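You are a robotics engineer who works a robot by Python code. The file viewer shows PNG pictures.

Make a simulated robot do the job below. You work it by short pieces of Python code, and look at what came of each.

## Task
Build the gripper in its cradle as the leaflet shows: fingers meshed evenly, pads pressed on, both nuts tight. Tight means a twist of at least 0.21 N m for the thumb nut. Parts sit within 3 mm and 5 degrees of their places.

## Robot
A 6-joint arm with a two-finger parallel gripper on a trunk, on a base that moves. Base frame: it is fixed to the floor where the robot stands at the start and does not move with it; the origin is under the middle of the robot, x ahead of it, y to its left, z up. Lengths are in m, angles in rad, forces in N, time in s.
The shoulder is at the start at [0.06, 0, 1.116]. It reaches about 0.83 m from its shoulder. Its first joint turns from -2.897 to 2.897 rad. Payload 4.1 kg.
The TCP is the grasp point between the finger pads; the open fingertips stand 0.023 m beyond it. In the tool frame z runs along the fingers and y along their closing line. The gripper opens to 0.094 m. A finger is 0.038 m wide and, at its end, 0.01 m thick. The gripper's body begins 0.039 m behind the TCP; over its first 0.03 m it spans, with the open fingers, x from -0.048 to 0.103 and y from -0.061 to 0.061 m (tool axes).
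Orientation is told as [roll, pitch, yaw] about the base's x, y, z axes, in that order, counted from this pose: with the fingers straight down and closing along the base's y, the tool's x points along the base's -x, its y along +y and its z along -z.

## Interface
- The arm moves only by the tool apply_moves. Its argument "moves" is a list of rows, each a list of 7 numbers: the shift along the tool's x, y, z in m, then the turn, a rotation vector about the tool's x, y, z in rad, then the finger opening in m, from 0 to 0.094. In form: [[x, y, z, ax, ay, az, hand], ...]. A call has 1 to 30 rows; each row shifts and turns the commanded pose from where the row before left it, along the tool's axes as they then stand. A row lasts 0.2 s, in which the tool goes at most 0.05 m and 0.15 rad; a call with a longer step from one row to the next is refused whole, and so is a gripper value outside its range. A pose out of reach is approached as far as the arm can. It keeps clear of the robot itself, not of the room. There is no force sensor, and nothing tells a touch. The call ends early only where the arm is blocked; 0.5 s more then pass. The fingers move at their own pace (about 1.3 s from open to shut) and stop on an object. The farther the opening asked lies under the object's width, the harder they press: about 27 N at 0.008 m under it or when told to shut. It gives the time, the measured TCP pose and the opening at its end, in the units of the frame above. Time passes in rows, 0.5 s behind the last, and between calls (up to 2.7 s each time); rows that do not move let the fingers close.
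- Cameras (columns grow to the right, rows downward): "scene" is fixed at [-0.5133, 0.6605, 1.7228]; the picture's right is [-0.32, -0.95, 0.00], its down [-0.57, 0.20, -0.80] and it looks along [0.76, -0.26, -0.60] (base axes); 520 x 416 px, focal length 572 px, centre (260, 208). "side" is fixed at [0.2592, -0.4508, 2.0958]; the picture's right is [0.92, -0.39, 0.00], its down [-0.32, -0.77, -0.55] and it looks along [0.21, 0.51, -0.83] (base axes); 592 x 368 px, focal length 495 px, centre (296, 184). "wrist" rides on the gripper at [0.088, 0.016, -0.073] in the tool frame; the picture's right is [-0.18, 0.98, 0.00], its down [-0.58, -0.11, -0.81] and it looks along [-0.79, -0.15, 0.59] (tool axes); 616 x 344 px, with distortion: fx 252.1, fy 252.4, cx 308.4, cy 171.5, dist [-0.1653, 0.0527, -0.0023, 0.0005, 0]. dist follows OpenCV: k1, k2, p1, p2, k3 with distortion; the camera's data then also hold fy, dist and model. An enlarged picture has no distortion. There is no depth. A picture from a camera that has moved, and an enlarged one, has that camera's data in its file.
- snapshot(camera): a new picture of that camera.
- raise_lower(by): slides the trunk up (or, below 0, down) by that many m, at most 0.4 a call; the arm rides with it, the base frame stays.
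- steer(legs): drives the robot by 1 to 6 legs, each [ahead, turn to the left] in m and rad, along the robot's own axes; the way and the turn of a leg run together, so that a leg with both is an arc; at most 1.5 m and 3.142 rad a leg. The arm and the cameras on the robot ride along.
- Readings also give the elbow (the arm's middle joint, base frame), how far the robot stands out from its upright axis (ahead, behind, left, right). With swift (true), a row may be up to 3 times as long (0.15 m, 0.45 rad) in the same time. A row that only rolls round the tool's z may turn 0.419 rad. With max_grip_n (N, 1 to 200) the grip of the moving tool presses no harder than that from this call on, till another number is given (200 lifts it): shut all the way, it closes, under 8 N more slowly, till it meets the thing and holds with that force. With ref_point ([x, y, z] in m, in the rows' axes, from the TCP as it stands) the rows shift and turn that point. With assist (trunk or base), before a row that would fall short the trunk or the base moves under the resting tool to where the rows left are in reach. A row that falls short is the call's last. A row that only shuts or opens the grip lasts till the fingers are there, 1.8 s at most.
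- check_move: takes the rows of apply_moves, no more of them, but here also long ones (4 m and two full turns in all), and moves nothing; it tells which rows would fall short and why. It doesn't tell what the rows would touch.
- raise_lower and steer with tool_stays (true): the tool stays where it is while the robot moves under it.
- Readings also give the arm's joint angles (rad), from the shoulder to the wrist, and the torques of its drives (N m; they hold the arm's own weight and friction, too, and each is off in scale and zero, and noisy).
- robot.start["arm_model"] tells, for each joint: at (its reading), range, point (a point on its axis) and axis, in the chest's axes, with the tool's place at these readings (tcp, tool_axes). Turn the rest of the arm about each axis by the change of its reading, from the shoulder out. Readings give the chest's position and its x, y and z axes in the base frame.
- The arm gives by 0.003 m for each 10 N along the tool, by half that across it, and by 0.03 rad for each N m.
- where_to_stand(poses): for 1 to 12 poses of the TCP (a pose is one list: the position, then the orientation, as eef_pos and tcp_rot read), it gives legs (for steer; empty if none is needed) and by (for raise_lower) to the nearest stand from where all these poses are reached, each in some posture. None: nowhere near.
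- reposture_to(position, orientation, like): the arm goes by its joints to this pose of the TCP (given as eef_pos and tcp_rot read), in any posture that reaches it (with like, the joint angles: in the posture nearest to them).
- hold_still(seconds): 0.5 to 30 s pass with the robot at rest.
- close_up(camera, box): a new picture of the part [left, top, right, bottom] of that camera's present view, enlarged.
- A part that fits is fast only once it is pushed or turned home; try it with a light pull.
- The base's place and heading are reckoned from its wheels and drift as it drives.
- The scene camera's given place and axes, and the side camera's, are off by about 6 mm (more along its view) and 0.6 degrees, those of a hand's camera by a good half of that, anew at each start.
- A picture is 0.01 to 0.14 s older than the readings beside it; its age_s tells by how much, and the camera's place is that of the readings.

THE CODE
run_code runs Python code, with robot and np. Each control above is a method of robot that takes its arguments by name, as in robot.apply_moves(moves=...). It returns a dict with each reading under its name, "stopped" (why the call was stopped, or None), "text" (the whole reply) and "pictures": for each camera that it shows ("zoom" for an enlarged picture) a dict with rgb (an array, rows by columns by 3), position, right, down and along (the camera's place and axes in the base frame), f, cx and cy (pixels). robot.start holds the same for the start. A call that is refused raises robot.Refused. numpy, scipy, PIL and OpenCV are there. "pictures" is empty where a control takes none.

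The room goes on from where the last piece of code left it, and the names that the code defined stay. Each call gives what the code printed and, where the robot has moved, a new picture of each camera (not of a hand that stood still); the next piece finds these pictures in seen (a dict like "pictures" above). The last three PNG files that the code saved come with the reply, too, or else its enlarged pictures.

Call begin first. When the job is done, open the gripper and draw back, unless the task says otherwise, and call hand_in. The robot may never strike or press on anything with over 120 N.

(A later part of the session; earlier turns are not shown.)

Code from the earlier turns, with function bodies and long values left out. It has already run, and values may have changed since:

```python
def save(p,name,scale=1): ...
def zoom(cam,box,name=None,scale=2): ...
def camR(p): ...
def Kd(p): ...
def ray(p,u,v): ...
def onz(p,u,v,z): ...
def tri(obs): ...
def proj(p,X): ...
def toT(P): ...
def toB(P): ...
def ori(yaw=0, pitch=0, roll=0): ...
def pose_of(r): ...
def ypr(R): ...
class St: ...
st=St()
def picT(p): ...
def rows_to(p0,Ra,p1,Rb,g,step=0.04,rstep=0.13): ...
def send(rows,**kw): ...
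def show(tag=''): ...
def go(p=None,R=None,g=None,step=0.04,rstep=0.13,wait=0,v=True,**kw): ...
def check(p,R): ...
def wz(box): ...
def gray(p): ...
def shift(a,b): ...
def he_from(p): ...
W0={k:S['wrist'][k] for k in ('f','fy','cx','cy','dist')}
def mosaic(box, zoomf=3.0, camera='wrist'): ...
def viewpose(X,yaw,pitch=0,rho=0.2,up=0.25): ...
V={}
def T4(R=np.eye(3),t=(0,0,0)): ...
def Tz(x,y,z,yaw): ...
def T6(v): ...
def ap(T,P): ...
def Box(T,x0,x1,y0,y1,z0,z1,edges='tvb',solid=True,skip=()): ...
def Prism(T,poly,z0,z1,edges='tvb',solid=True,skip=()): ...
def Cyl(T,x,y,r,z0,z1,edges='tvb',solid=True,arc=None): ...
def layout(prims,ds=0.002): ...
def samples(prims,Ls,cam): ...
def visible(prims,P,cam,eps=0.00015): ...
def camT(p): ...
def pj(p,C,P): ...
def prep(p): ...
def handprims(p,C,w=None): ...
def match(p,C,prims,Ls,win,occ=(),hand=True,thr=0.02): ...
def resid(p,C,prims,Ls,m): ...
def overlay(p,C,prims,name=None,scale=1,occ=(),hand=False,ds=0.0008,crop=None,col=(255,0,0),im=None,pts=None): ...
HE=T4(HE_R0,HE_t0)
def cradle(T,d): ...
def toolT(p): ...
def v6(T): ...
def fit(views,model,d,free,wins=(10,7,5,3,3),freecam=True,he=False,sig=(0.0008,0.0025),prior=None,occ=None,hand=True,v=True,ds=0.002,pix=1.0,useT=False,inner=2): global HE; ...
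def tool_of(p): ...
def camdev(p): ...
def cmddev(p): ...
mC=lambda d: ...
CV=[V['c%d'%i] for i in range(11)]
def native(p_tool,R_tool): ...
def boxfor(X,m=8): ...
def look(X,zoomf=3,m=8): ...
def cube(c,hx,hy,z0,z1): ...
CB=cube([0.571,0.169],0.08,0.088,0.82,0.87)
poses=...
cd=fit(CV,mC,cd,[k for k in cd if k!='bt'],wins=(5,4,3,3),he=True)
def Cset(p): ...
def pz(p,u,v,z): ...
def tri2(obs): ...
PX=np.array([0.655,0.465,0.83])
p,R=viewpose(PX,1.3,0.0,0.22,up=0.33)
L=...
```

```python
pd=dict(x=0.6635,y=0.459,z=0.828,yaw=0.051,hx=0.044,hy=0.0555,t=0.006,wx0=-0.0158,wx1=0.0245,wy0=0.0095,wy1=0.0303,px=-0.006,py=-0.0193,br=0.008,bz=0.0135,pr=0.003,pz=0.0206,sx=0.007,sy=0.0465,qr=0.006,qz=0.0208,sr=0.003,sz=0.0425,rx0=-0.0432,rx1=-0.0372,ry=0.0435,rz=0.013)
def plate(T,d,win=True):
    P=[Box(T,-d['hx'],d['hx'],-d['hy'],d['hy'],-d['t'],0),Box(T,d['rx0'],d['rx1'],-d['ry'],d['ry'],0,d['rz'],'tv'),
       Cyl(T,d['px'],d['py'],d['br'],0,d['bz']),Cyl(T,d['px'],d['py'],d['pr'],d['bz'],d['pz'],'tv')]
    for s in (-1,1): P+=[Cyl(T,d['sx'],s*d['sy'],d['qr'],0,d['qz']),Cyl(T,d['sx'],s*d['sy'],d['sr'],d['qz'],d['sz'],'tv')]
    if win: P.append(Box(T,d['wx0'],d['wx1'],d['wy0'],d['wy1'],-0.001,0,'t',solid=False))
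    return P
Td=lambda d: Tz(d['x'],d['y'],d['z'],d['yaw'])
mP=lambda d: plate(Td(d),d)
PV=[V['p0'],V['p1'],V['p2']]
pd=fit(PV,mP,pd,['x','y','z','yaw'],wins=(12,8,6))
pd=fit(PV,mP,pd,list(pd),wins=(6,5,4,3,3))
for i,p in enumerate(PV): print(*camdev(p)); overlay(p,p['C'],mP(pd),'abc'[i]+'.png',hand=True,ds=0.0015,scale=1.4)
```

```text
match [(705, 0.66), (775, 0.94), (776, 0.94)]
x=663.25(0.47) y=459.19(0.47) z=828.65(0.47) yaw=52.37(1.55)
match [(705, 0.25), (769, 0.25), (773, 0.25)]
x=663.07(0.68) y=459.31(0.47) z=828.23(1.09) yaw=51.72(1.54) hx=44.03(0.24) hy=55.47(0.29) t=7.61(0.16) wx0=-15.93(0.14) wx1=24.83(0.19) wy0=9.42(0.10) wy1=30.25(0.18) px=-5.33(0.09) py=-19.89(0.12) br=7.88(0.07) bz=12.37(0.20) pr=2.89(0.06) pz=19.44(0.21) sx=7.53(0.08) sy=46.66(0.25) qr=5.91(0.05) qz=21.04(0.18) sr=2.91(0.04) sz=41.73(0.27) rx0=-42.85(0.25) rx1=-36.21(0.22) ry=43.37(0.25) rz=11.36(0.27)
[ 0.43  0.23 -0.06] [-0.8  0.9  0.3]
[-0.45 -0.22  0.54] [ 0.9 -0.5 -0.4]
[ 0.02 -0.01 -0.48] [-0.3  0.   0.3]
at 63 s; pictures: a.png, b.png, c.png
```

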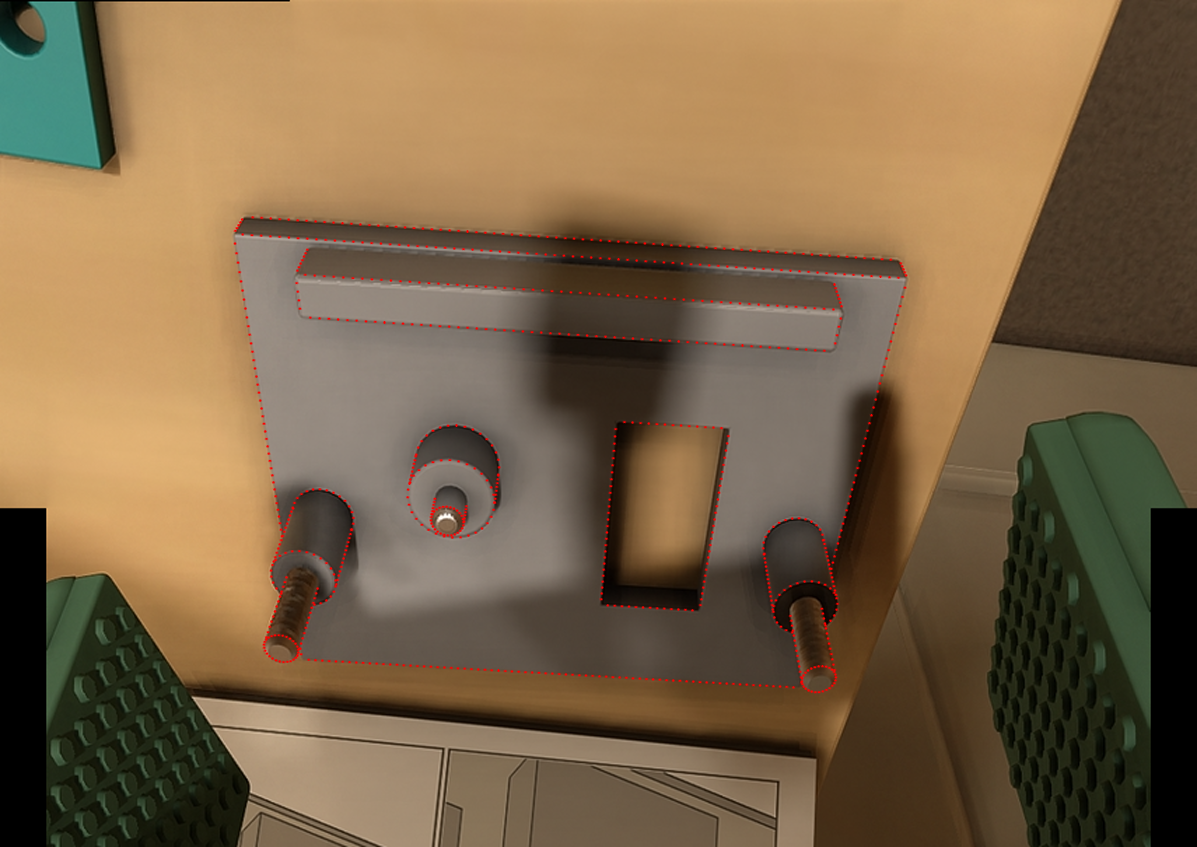

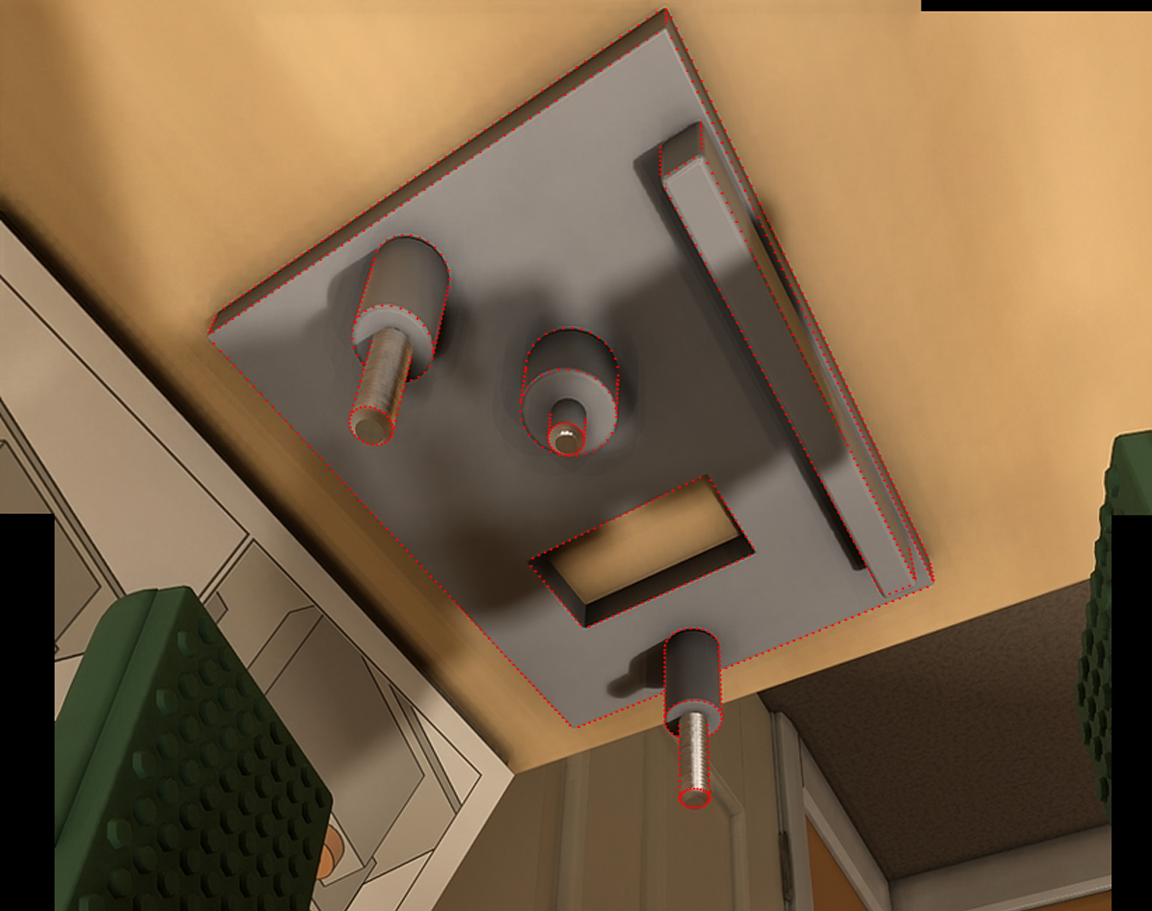

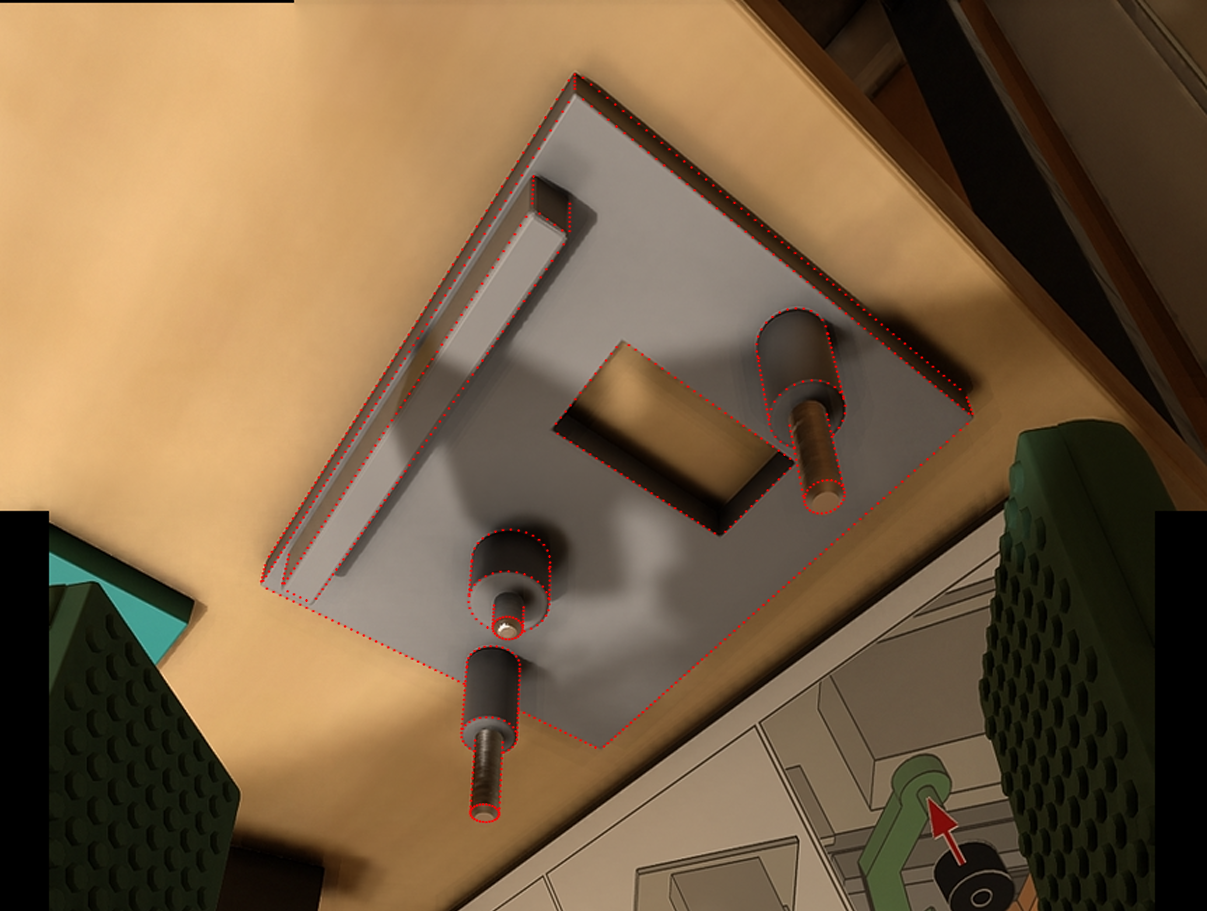

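```python
GX=np.array([0.505,0.478,0.826])
def views(name,X,specs,hx,hy,h,zoomf=3.5,up=0.33):
    out=[]
    for i,(yaw,pit,rho) in enumerate(specs):
        p,R=viewpose(X,yaw,pit,rho,up=up); c=check(p,R)
        if 'every' not in c: print(p,c); continue
        go(p,R,v=False); q=look(cube(X,hx,hy,0.82,0.82+h),zoomf); V[name+str(i)]=q; out.append(q); save(q,'abc'[i%3]+'.png'); print(name,i,p,q['rgb'].shape)
    return out
GV=views('g',GX,[(1.4,0.3,0.2),(0.2,0.35,0.2),(-1.2,0.3,0.2)],0.07,0.04,0.02,4)
```

```text
g 0 [0.5002 0.4811 0.9213] (685, 965, 3)
g 1 [0.5109 0.4845 0.9211] (747, 665, 3)
g 2 [0.5107 0.4778 0.9213] (630, 929, 3)
at 69 s; pictures: scene, wrist, side, a.png, b.png, c.png
```

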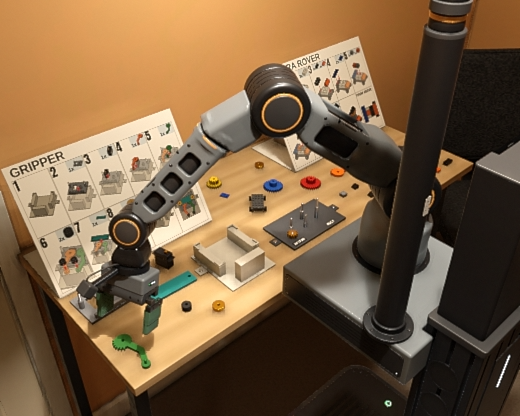

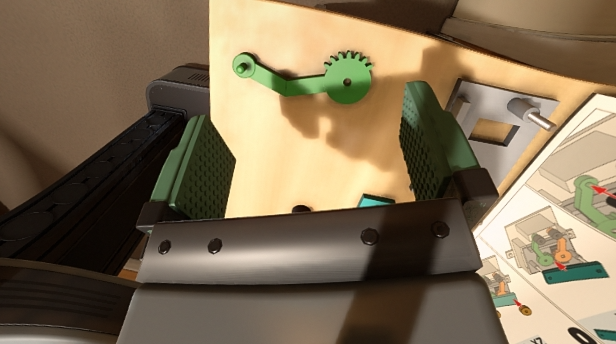

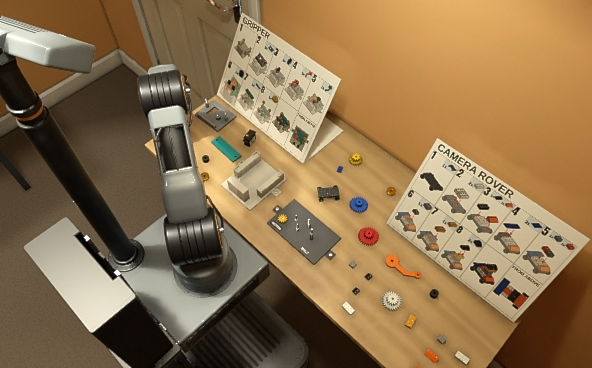

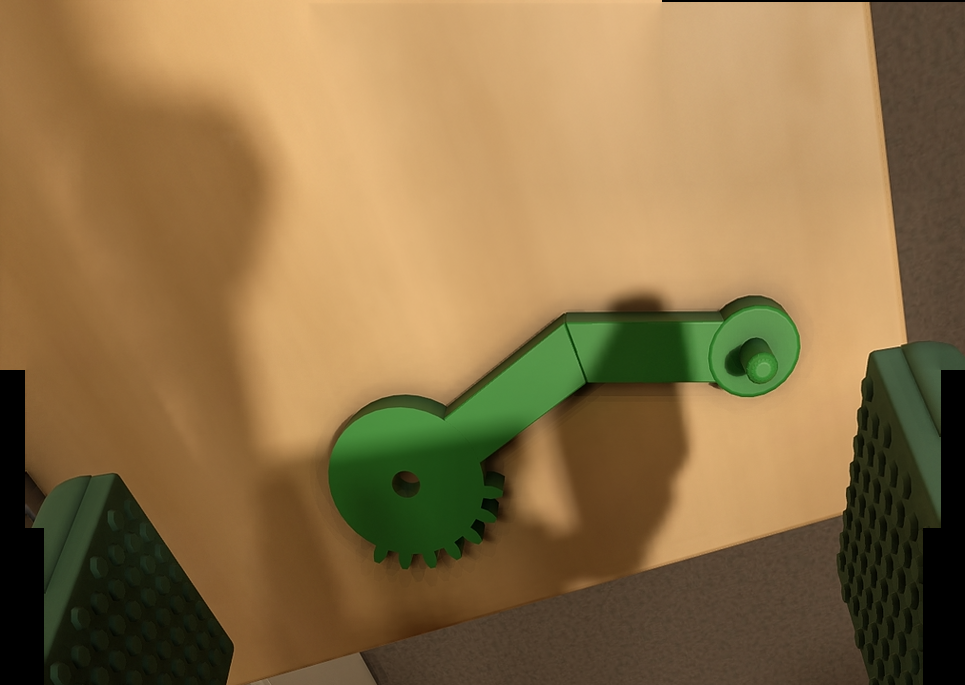

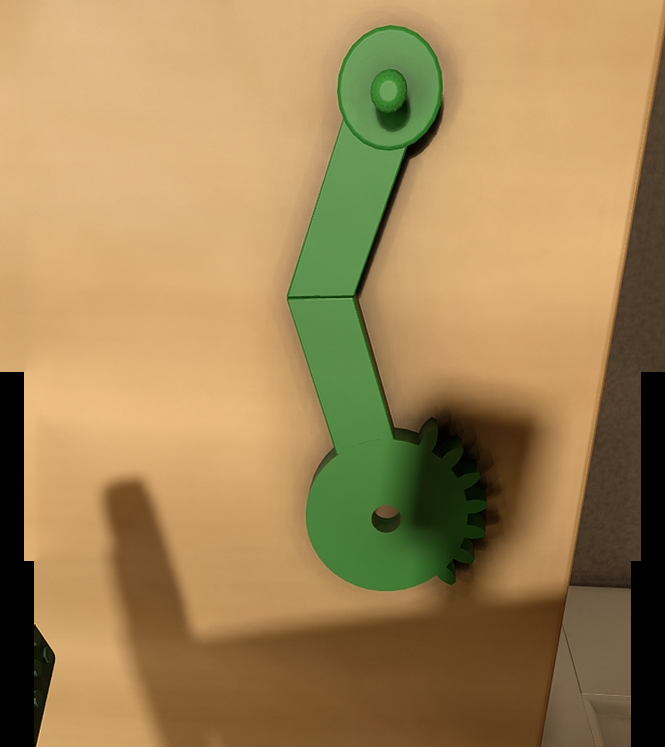

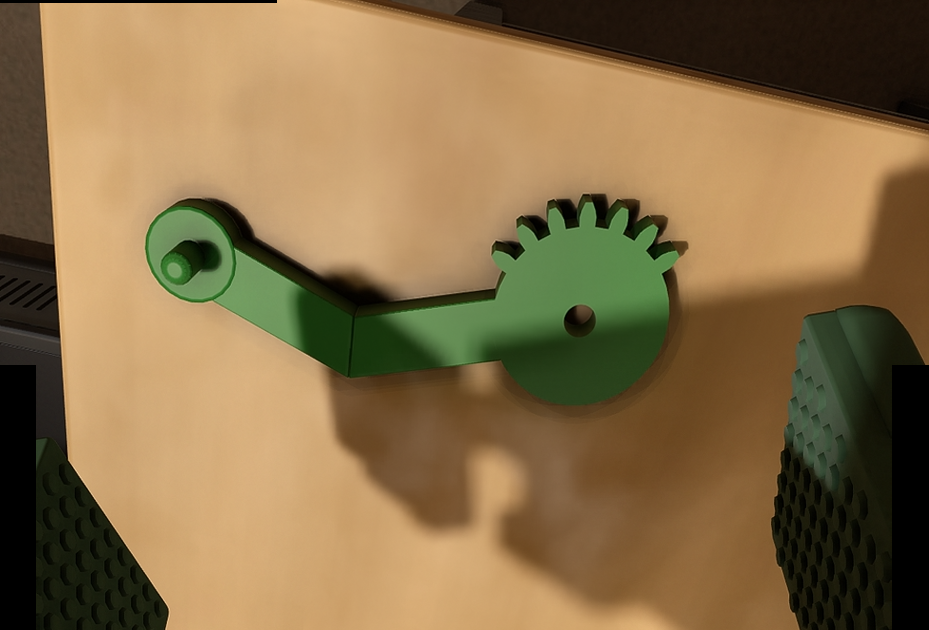

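```python
L={'hole':((405,484),(386,519),(579,321)),'pegtop':((762,369),(388,91),(175,269)),'disc':((754,352),(390,87),(190,255)),'kneeO':((566,323),(288,297),(351,377)),'kneeI':((586,383),(355,296),(355,317)),
't0':((503,492),(434,418),(494,249)),'t3':((458,558),(487,505),(588,203)),'t6':((378,563),(454,584),(677,255)),'armO':((444,420),(337,455),(501,360)),'armI':((481,463),(392,439),(495,300))}
G={}
for n,o in L.items():
    X,e=tri2([(p,*uv) for p,uv in zip(GV,o)]); G[n]=X; print(n,X,e)
u=G['disc']-G['hole']; a=np.arctan2(u[1],u[0]); Tg=Tz(*G['hole'],a+np.pi)
for n in G: 
    l=ap(np.linalg.inv(Tg),G[n]); print(n,l*1e3,np.degrees(np.arctan2(l[1],l[0])),np.hypot(*l[:2]))
```

```text
hole [0.5321 0.4907 0.826 ] [0.00058, 0.00067, 0.0001]
pegtop [0.4535 0.4876 0.8362] [0.00061, 0.00064, 4e-05]
disc [0.4532 0.4877 0.8254] [0.00055, 0.00053, 0.0001]
kneeO [0.4876 0.4697 0.8251] [0.00091, 0.00056, 0.00044]
kneeI [0.4871 0.4825 0.8255] [0.00064, 0.00058, 0.00029]
t0 [0.5118 0.5001 0.8232] [0.00036, 0.00064, 0.00054]
t3 [0.5278 0.512  0.8261] [0.00067, 0.0008, 0.00014]
t6 [0.5465 0.5067 0.8269] [0.00088, 0.00073, 0.0002]
armO [0.5182 0.4798 0.826 ] [0.00073, 0.0006, 0.00016]
armI [0.5143 0.4913 0.8262] [0.00083, 0.00061, 0.00022]
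hole [-0. -0.  0.] -153.434948822922 1.2412670766236366e-16
pegtop [-78.6503  -0.059   10.2037] -179.95702375550053 0.07865035131896364
disc [-78.8675   0.      -0.5911] 180.0 0.07886746433866842
kneeO [-45.2099 -19.3279  -0.8883] -156.85262484167143 0.04916809605452287
kneeI [-45.2539  -6.497   -0.4307] -171.83005949655612 0.04571790583136178
t0 [-19.8944  10.1627  -2.7633] 152.94062912158017 0.022339852284817597
t3 [-3.4543 21.4728  0.106 ] 99.13882855464963 0.021748903923232827
t6 [15.0412 15.4272  0.9071] 45.72571650181324 0.021546166477457183
armO [-14.2318 -10.3244  -0.0265] -144.0412220929475 0.017582346434177443
armI [-17.7551   1.336    0.2274] 175.6968293738351 0.017805282784880614
at 69 s; pictures: none, as the robot has not moved
```

```python
gd=dict(x=G['hole'][0],y=G['hole'][1],z=0.8258,yaw=(a+np.pi)%(2*np.pi),t=0.006,R=0.0176,Rt=0.0218,a0=np.radians(45.5),da=np.radians(18),tw=0.0015,tt=0.0006,hr=0.0032,L=0.0788,kx=-0.0452,ko=-0.0193,ki=-0.0065,ho=-0.0050,hi=0.0063,to=-0.006,ti=0.0068,dr=0.009,pr=0.003,pz=0.0095)
def finger(T,d,sg=1,nt=7,square=False,peg=True):
    t=d['t']; M=np.array([1,sg])
    P=[Cyl(T,0,0,d['R'],-t,0),Cyl(T,-d['L'],0,d['dr'],-t,0)]
    if peg: P.append(Cyl(T,-d['L'],0,d['pr'],0,d['pz'],'tv'))
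    P.append(Prism(T,np.array([[0,d['ho']],[0,d['hi']],[d['kx'],d['ki']],[d['kx'],d['ko']]])*M,-t,0,'tb',skip=(0,2)))
    P.append(Prism(T,np.array([[-d['L'],d['to']],[-d['L'],d['ti']],[d['kx'],d['ki']],[d['kx'],d['ko']]])*M,-t,0,'tb',skip=(0,2)))
    for i in range(nt):
        a=d['a0']+i*d['da']; Rm=np.array([[np.cos(a),np.sin(a)],[-np.sin(a),np.cos(a)]]); rp=d['Rt']-0.002
        q=np.array([[d['R']-0.0003,-d['tw']],[rp,-d['tw']],[d['Rt'],-d['tt']],[d['Rt'],d['tt']],[rp,d['tw']],[d['R']-0.0003,d['tw']]])
        P.append(Prism(T,(q@Rm)*M,-t,0,'t',skip=(5,)))
    if square:
        P.append(Box(T@Tz(0,0,0,d['sa']),-d['hr'],d['hr'],-d['hr'],d['hr'],-t,0,'t',solid=False))
    else: P.append(Cyl(T,0,0,d['hr'],-t,0,'t',solid=False))
    return P
mG=lambda d: finger(Td(d),d)
gd=fit(GV,mG,gd,['x','y','z','yaw'],wins=(10,7,5))
gd=fit(GV,mG,gd,list(gd),wins=(6,5,4,3,3))
print(np.degrees([gd['a0'],gd['da']]))
overlay(GV[2],GV[2]['C'],mG(gd),'g.png',hand=True,ds=0.001,scale=1.6)
SX=np.array([0.675,0.30,0.845])
go([0.55,0.42,0.99],ori(-0.6,0.2),v=False)
SV=views('s',SX,[(-0.9,0.1,0.19),(0.1,0.1,0.19),(1.3,0.0,0.19)],0.04,0.035,0.05,5)
```

```text
match [(355, 0.7), (351, 0.54), (325, 0.54)]
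x=532.12(0.48) y=490.58(0.48) z=825.90(0.47) yaw=39.91(1.60)
match [(349, 0.25), (322, 0.25), (316, 0.24)]
x=531.99(0.69) y=490.64(0.48) z=825.78(1.74) yaw=38.62(1.63) t=7.99(0.23) R=17.62(0.16) Rt=21.87(0.20) a0=785.36(4.41) da=313.91(1.09) tw=1.55(0.05) tt=0.66(0.12) hr=3.18(0.06) L=78.64(0.69) kx=-45.22(0.44) ko=-19.58(0.19) ki=-6.77(0.11) ho=-6.37(0.20) hi=6.67(0.22) to=-6.57(0.16) ti=6.39(0.19) dr=9.01(0.09) pr=2.97(0.04) pz=10.01(0.28)
[44.998  17.9858]
s 0 [0.6709 0.3119 0.9302] (847, 900, 3)
s 1 [0.6628 0.303  0.9302] (765, 737, 3)
s 2 [0.6656 0.2816 0.9286] (834, 891, 3)
at 76 s; pictures: scene, wrist, side, a.png, b.png, c.png
```

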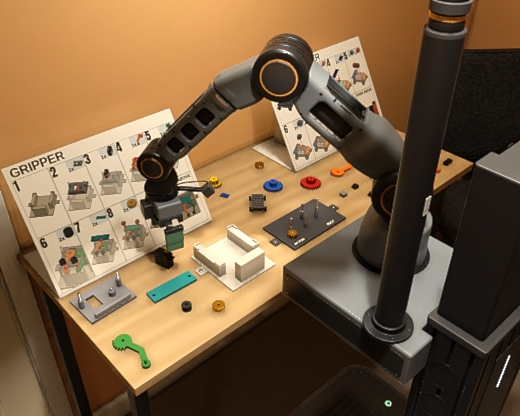

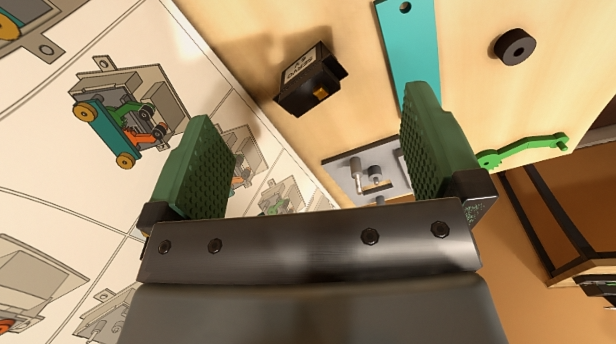

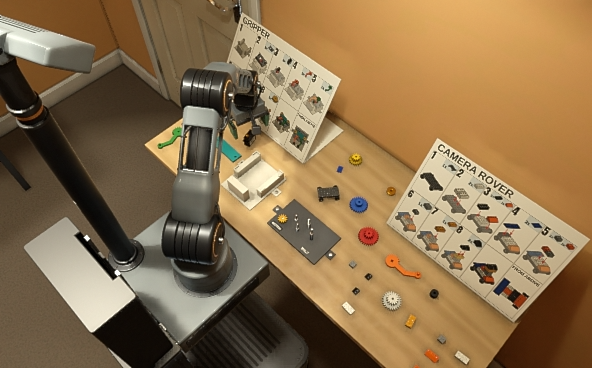

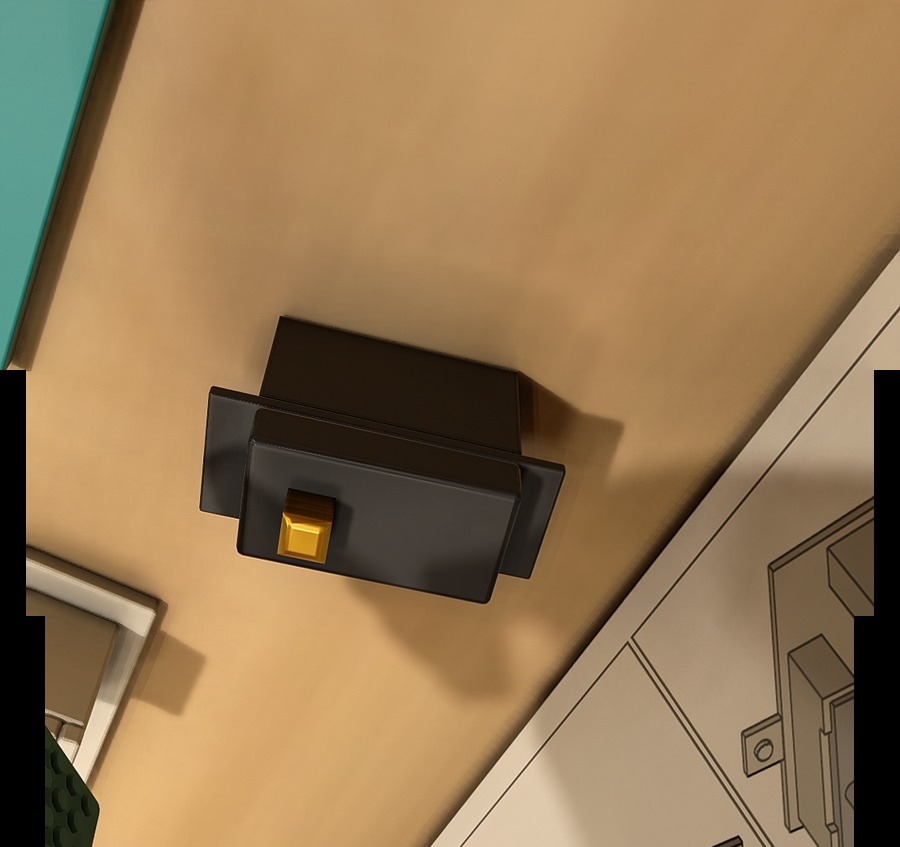

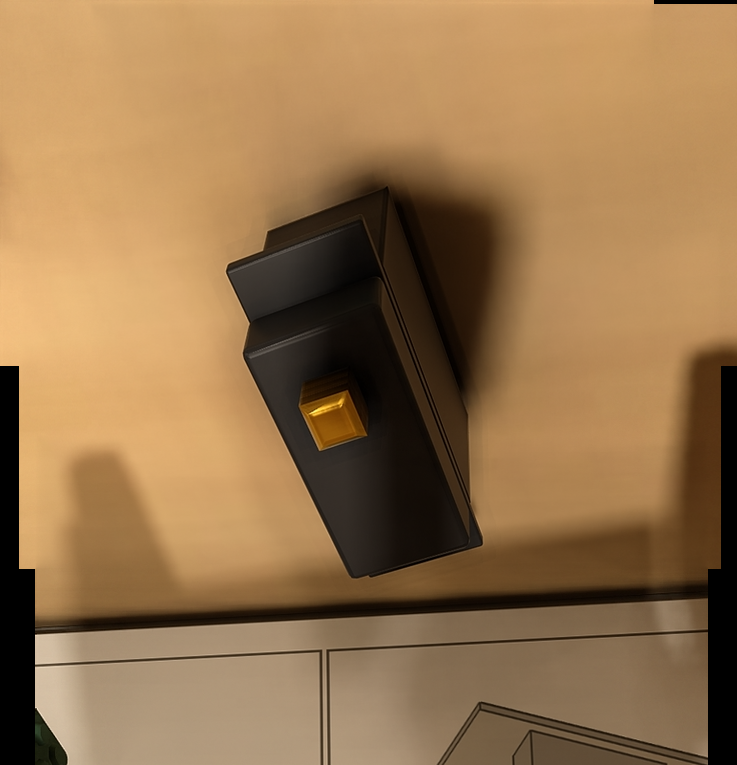

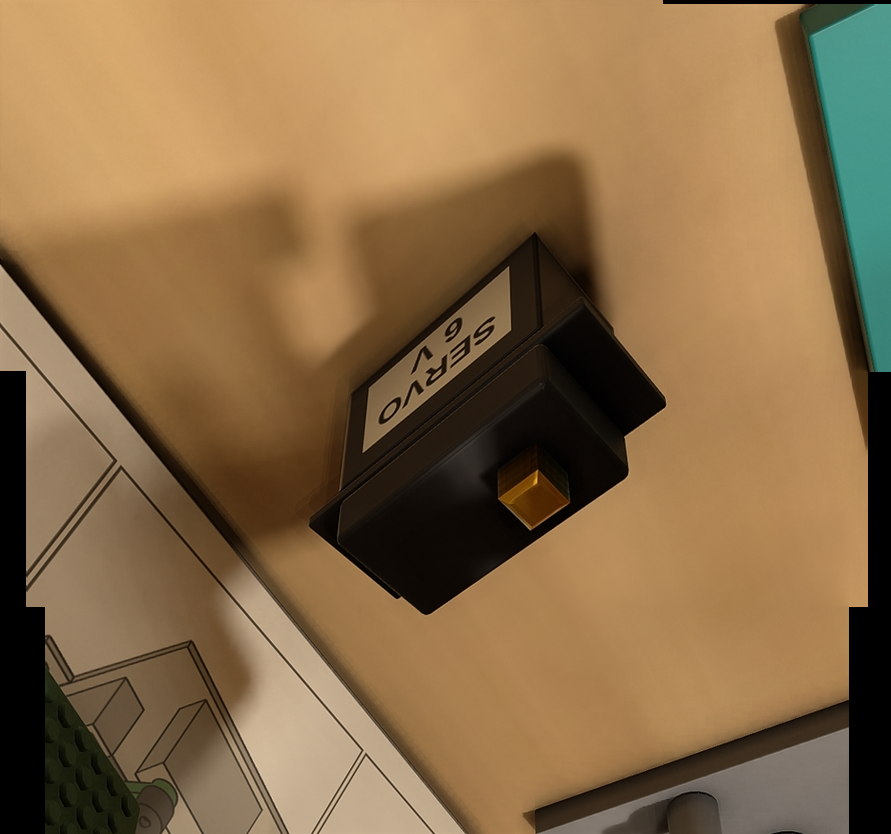

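```python
s0,s1,s2=SV
L={'topFL':[(s0,250,442),(s1,380,310),(s2,628,473)],'topFR':[(s0,237,553),(s1,244,357),(s2,545,381)],'topBL':[(s0,519,499),(s1,469,545),(s2,427,614)],'topBR':[(s0,489,603),(s1,355,577),(s2,338,540)],
'flFL':[(s0,211,393),(s1,362,222),(s2,666,405)],'flFR':[(s0,200,511),(s1,227,270),(s2,586,303)],'flBL':[(s0,565,470),(s1,483,545)],'flBR':[(s0,529,579),(s2,310,526)],
'botFL':[(s0,281,316),(s1,388,187)],'botFR':[(s1,268,231),(s2,535,233)],'shaft':[(s0,304,541),(s1,335,423),(s2,534,504)]}
G={}
for n,o in L.items():
    X,e=tri2(o); G[n]=X; print(n,X,e)
print(pz(s0,519,373,0.82),pz(s2,353,393,0.82))
KX=np.array([0.587,0.333,0.826])
KV=views('k',KX,[(1.4,0.25,0.21),(0.0,0.3,0.21),(-1.2,0.3,0.21)],0.035,0.075,0.01,4)
```

```text
topFL [0.6487 0.2986 0.8593] [0.00039, 0.00048, 0.00029]
topFR [0.6534 0.2803 0.8594] [0.0005, 0.00045, 7e-05]
topBL [0.6863 0.3085 0.8591] [0.00026, 0.00024, 0.00013]
topBR [0.6915 0.2903 0.8585] [0.00016, 0.00012, 8e-05]
flFL [0.6417 0.2972 0.8493] [0.00023, 0.00016, 8e-05]
flFR [0.6463 0.2782 0.8495] [9e-05, 0.00013, 7e-05]
flBL [0.6932 0.3109 0.8495] [0.00041, 0.00041]
flBR [0.6983 0.2918 0.8493] [0.00019, 0.00019]
botFL [0.6482 0.2991 0.8202] [0.00018, 0.00018]
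botFR [0.6532 0.2797 0.8204] [0.00013, 0.00013]
shaft [0.6603 0.292  0.8667] [0.00034, 6e-05, 0.00028]
[0.6868 0.3092 0.82  ] [0.6916 0.29   0.82  ]
k 0 [0.5797 0.3281 0.9306] (724, 704, 3)
k 1 [0.5862 0.3393 0.9308] (520, 871, 3)
k 2 [0.5926 0.336  0.9308] (729, 663, 3)
at 82 s; pictures: scene, wrist, side, a.png, b.png, c.png
```

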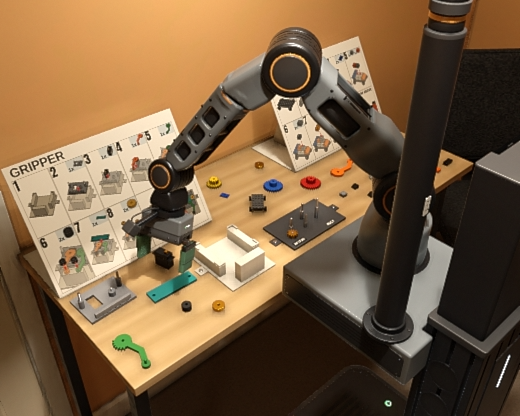

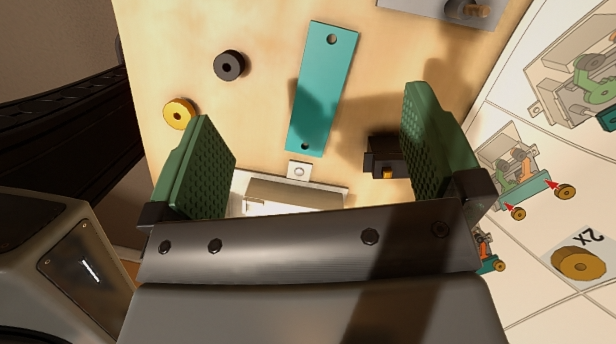

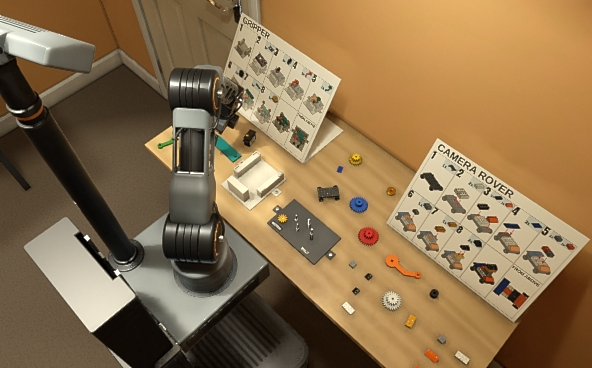

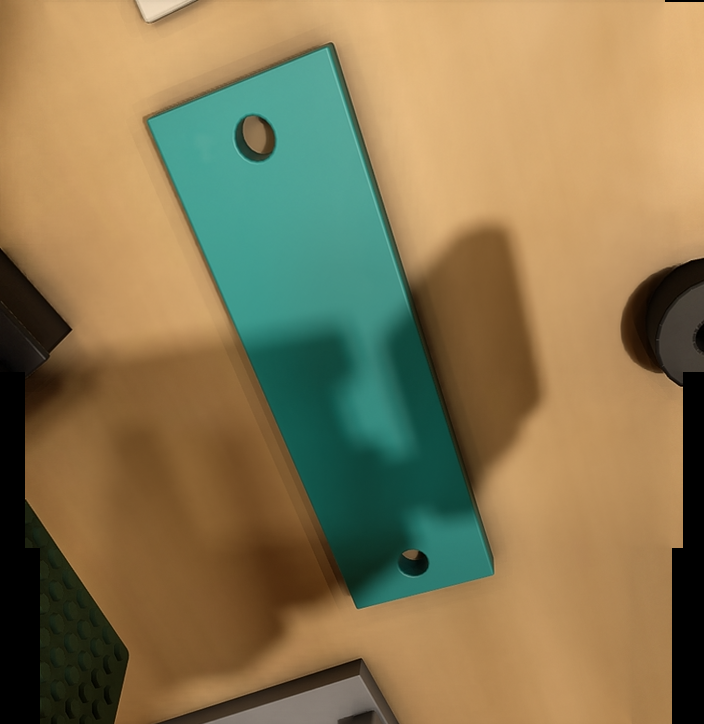

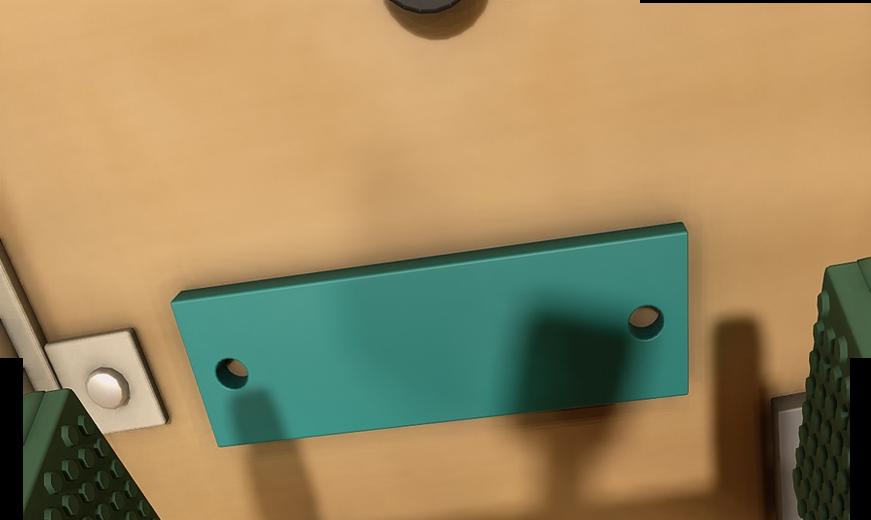

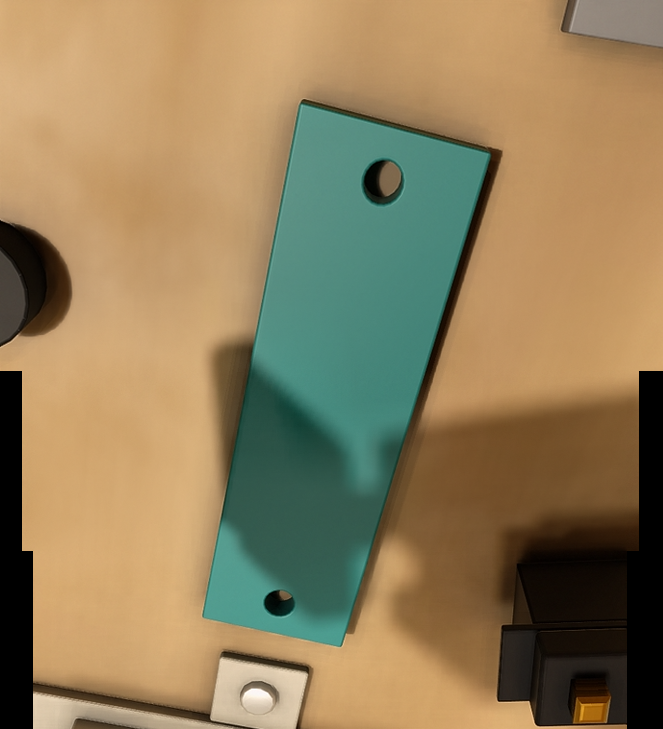

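```python
sd=dict(x=0.67,y=0.2945,z=0.8495,yaw=0.26,hx=0.02,hy=0.01,fx=0.027,ft=0.0025,zb=-0.0295,zt=0.0098,sx=-0.01,sh=0.0035,sz=0.0165,sa=0.0)
def servo(T,d,shaft=True):
    P=[Box(T,-d['hx'],d['hx'],-d['hy'],d['hy'],d['zb'],-d['ft'],'vb'),Box(T,-d['fx'],d['fx'],-d['hy'],d['hy'],-d['ft'],0),Box(T,-d['hx'],d['hx'],-d['hy'],d['hy'],0,d['zt'],'tv')]
    if shaft: P.append(Box(T@Tz(d['sx'],0,0,d['sa']),-d['sh'],d['sh'],-d['sh'],d['sh'],d['zt'],d['sz'],'tv'))
    return P
mS=lambda d: servo(Td(d),d)
sd=fit(SV,mS,sd,['x','y','z','yaw'],wins=(10,7,5))
sd=fit(SV,mS,sd,list(sd),wins=(6,5,4,3,3))
overlay(SV[0],SV[0]['C'],mS(sd),'s.png',hand=True,ds=0.001,scale=1.6)
h1=tri2([(KV[0],255,137),(KV[1],232,373),(KV[2],279,602)]);h2=tri2([(KV[0],413,562),(KV[1],646,322),(KV[2],383,182)]);print(h1,h2)
u=h2[0]-h1[0]; c=(h1[0]+h2[0])/2
kd=dict(x=c[0],y=c[1],z=c[2],yaw=np.arctan2(u[1],u[0])-np.pi/2,hx=0.017,hy=0.057,t=0.005,sy=0.0466,hr=0.0037,ox=0.0)
def cover(T,d): return [Box(T,-d['hx']+d['ox'],d['hx']+d['ox'],-d['hy'],d['hy'],-d['t'],0)]+[Cyl(T,0,s*d['sy'],d['hr'],-d['t'],0,'t',solid=False) for s in (-1,1)]
mK=lambda d: cover(Td(d),d)
kd=fit(KV,mK,kd,list(kd),wins=(12,9,6,5,4,3,3))
overlay(KV[1],KV[1]['C'],mK(kd),'k.png',hand=True,ds=0.001,scale=1.6)
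NX=np.array([0.507,0.315,0.828])
NV=views('n',NX,[(-1.3,0.1,0.19),(0.0,0.2,0.19),(1.4,0.1,0.19)],0.035,0.05,0.02,5)
```

```text
match [(223, 0.59), (245, 0.62), (243, 1.05)]
x=670.23(0.47) y=294.36(0.48) z=848.72(0.49) yaw=253.60(1.98)
match [(214, 0.25), (232, 0.72), (232, 0.47)]
x=669.80(0.58) y=294.45(0.48) z=849.75(1.05) yaw=253.07(2.02) hx=19.92(0.12) hy=9.72(0.06) fx=26.91(0.17) ft=2.69(0.12) zb=-29.97(0.26) zt=9.50(0.13) sx=-9.95(0.10) sh=3.54(0.05) sz=16.43(0.20) sa=-1.90(19.78)
(array([0.5931, 0.2798, 0.8278]), [0.00029, 0.00042, 0.00043]) (array([0.5964, 0.3733, 0.8284]), [0.00027, 0.00033, 0.00041])
match [(281, 0.24), (261, 0.25), (224, 0.25)]
x=594.69(0.59) y=326.58(0.50) z=828.81(1.61) yaw=-36.31(1.59) hx=17.72(0.14) hy=55.39(0.43) t=7.78(0.27) sy=46.62(0.36) hr=3.67(0.05) ox=-0.02(0.06)
n 0 [0.5079 0.3275 0.9132] (802, 732, 3)
n 1 [0.5037 0.3192 0.914 ] (686, 908, 3)
n 2 [0.5009 0.3041 0.9132] (830, 847, 3)
at 88 s; pictures: scene, wrist, side, a.png, b.png, c.png
```

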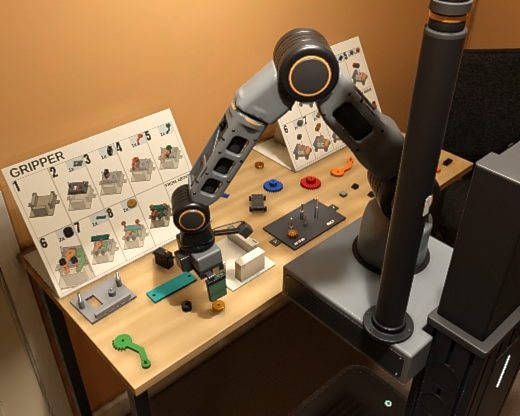

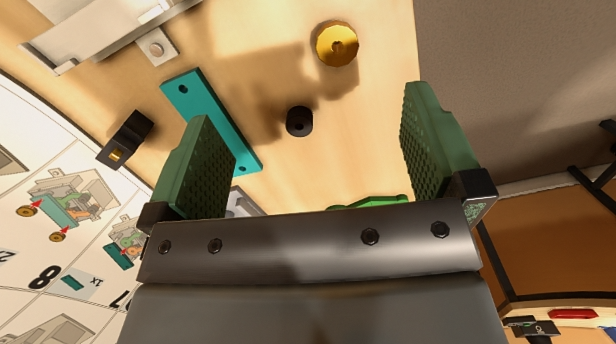

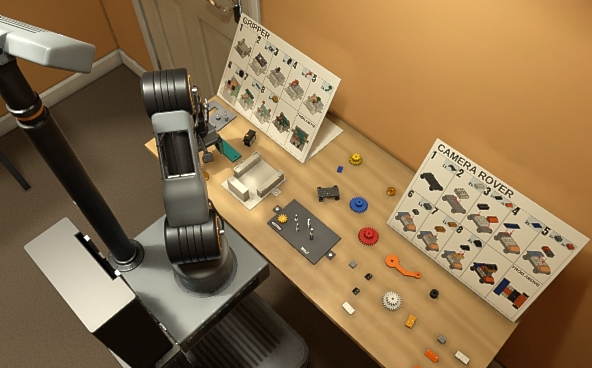

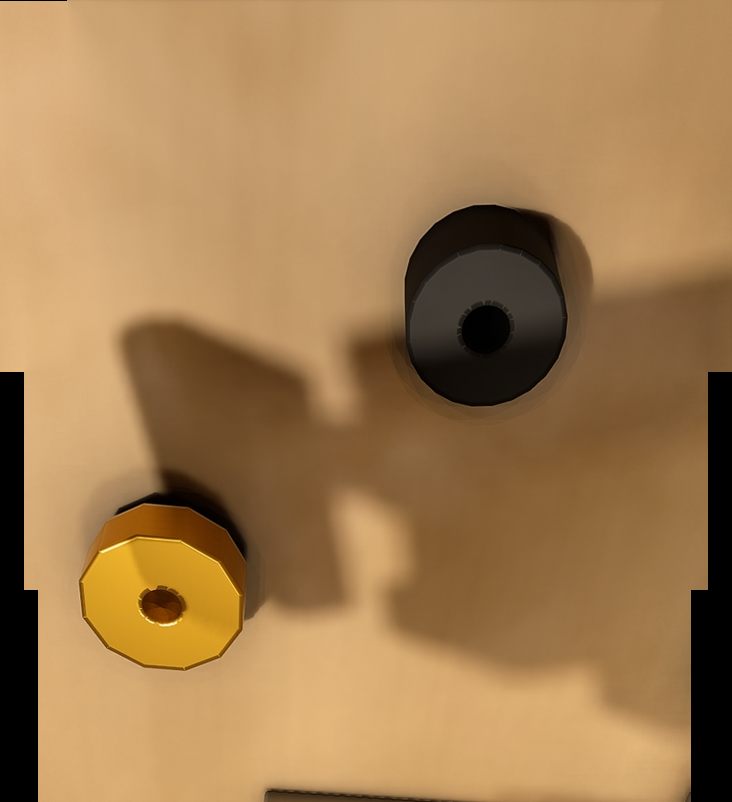

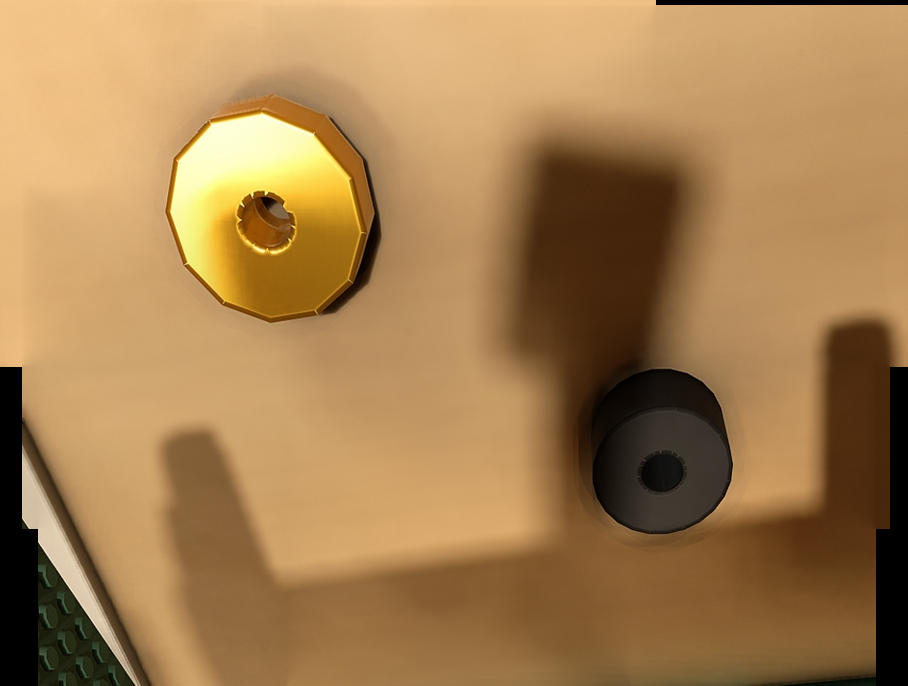

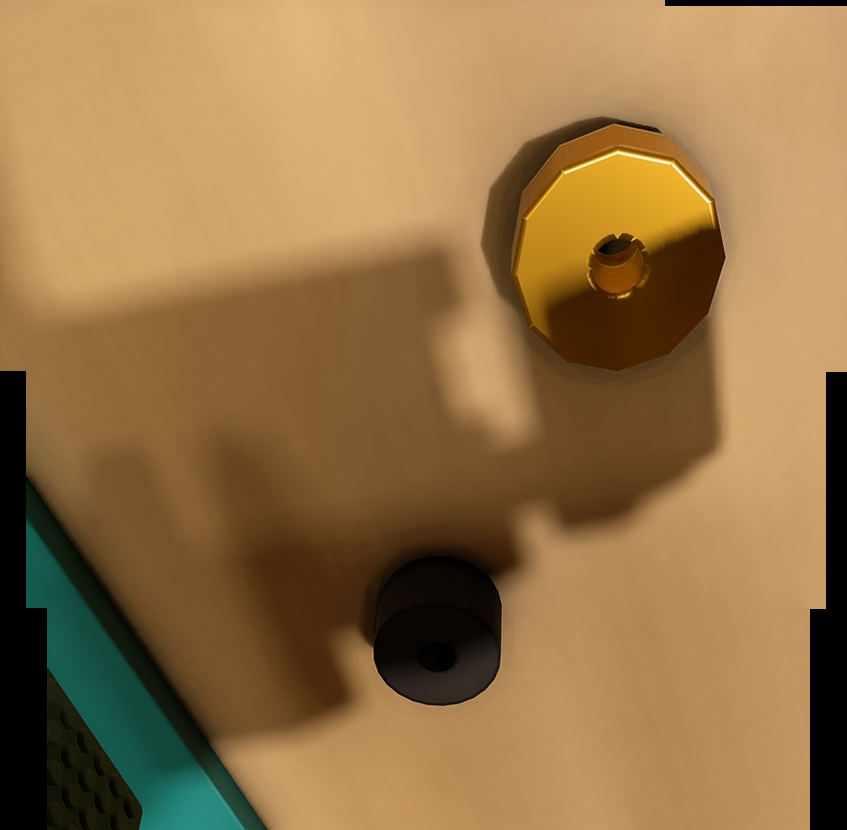

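```python
n1=tri2([(NV[0],162,605),(NV[1],266,221),(NV[2],617,266)]);q1=tri2([(NV[0],486,328),(NV[1],662,471),(NV[2],437,656)]);print(n1,q1)
v=tri2([(NV[0],110,537),(NV[1],361,236)]); print(v, pz(NV[1],361,236,n1[0][2])-n1[0])
u=pz(NV[1],361,236,n1[0][2])-n1[0]
nd=dict(x=n1[0][0],y=n1[0][1],z=n1[0][2],yaw=np.arctan2(u[1],u[0])%(np.pi/6),R=0.0135,t=0.01,hr=0.0032)
def nut(T,d):
    a=np.arange(12)*np.pi/6
    return [Prism(T,d['R']*np.c_[np.cos(a),np.sin(a)],-d['t'],0,'tb'),Cyl(T,0,0,d['hr'],-d['t'],0,'t',solid=False)]
def pad(T,d): return [Cyl(T,0,0,d['R'],-d['t'],0),Cyl(T,0,0,d['hr'],-d['t'],0,'t',solid=False)]
qd=dict(x=q1[0][0],y=q1[0][1],z=q1[0][2],yaw=0,R=0.0105,t=0.015,hr=0.003)
mN=lambda d: nut(Td(d),d); mQ=lambda d: pad(Td(d),d)
nd=fit(NV,mN,nd,list(nd),wins=(12,9,6,5,4,3),freecam=False,ds=0.001)
qd=fit(NV,mQ,qd,['x','y','z','R','t','hr'],wins=(12,9,6,5,4,3),freecam=False,ds=0.001)
pre=lambda d,s:{k[len(s):]:v for k,v in d.items() if k.startswith(s)}
dd={**{'n'+k:v for k,v in nd.items()},**{'q'+k:v for k,v in qd.items()}}
mm=lambda d: mN(pre(d,'n'))+mQ(pre(d,'q'))
dd=fit(NV,mm,dd,[k for k in dd if k!='qyaw'],wins=(8,6,4,3,3),ds=0.001)
nd,qd=pre(dd,'n'),pre(dd,'q')
overlay(NV[0],NV[0]['C'],mm(dd),'n.png',hand=True,ds=0.001,scale=1.4)
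go([0.55,0.2,1.0],ori(0.5,0),v=False)
go([0.60,-0.25,1.0],ori(0,0),v=False)
OX=np.array([0.675,-0.35,0.826])
p,R=viewpose(OX,-0.3,0.0,0.26,up=0.33); print(p,check(p,R)); go(p,R)
```

```text
(array([0.4755, 0.2907, 0.8344]), [0.00038, 0.00024, 0.00021]) (array([0.5212, 0.3406, 0.8355]), [0.00043, 0.00022, 0.00025])
(array([0.4729, 0.3093, 0.8491]), [0.00397, 0.00397]) [0.0044 0.0125 0.    ]
match [(154, 1.11), (143, 0.71), (146, 1.03)]
x=475.39(0.03) y=290.62(0.03) z=834.93(0.07) yaw=236.83(12.23) R=13.50(0.03) t=10.22(0.19) hr=3.68(0.05)
match [(138, 1.14), (156, 0.73), (157, 0.27)]
x=521.51(0.04) y=340.51(0.03) z=835.68(0.07) R=10.81(0.03) t=13.86(0.16) hr=3.21(0.05)
match [(309, 0.26), (310, 0.34), (304, 0.34)]
nx=475.51(0.48) ny=290.60(0.52) nz=835.29(1.07) nyaw=241.63(10.38) nR=13.64(0.08) nt=9.74(0.16) nhr=3.46(0.05) qx=521.26(0.58) qy=340.40(0.49) qz=835.76(1.07) qR=10.80(0.07) qt=13.67(0.16) qhr=3.24(0.04)
[ 0.6208 -0.321   0.9666] every row is in reach
 t 94.2 pos [ 0.6173 -0.323   0.9638] ypr [-0.305  0.    -0.002] err mm [-3.51 -1.93 -2.76] mrad [-1.9  0.6 -5. ] w 0.0942 
    q [ 0.738  0.623  0.     1.712 -0.003  0.806 -0.431] tau [  1.09 -17.63   0.35  -5.93   0.02  -0.03   0.07] chest z 1.1157
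at 94 s; pictures: scene, wrist, side, n.png
```

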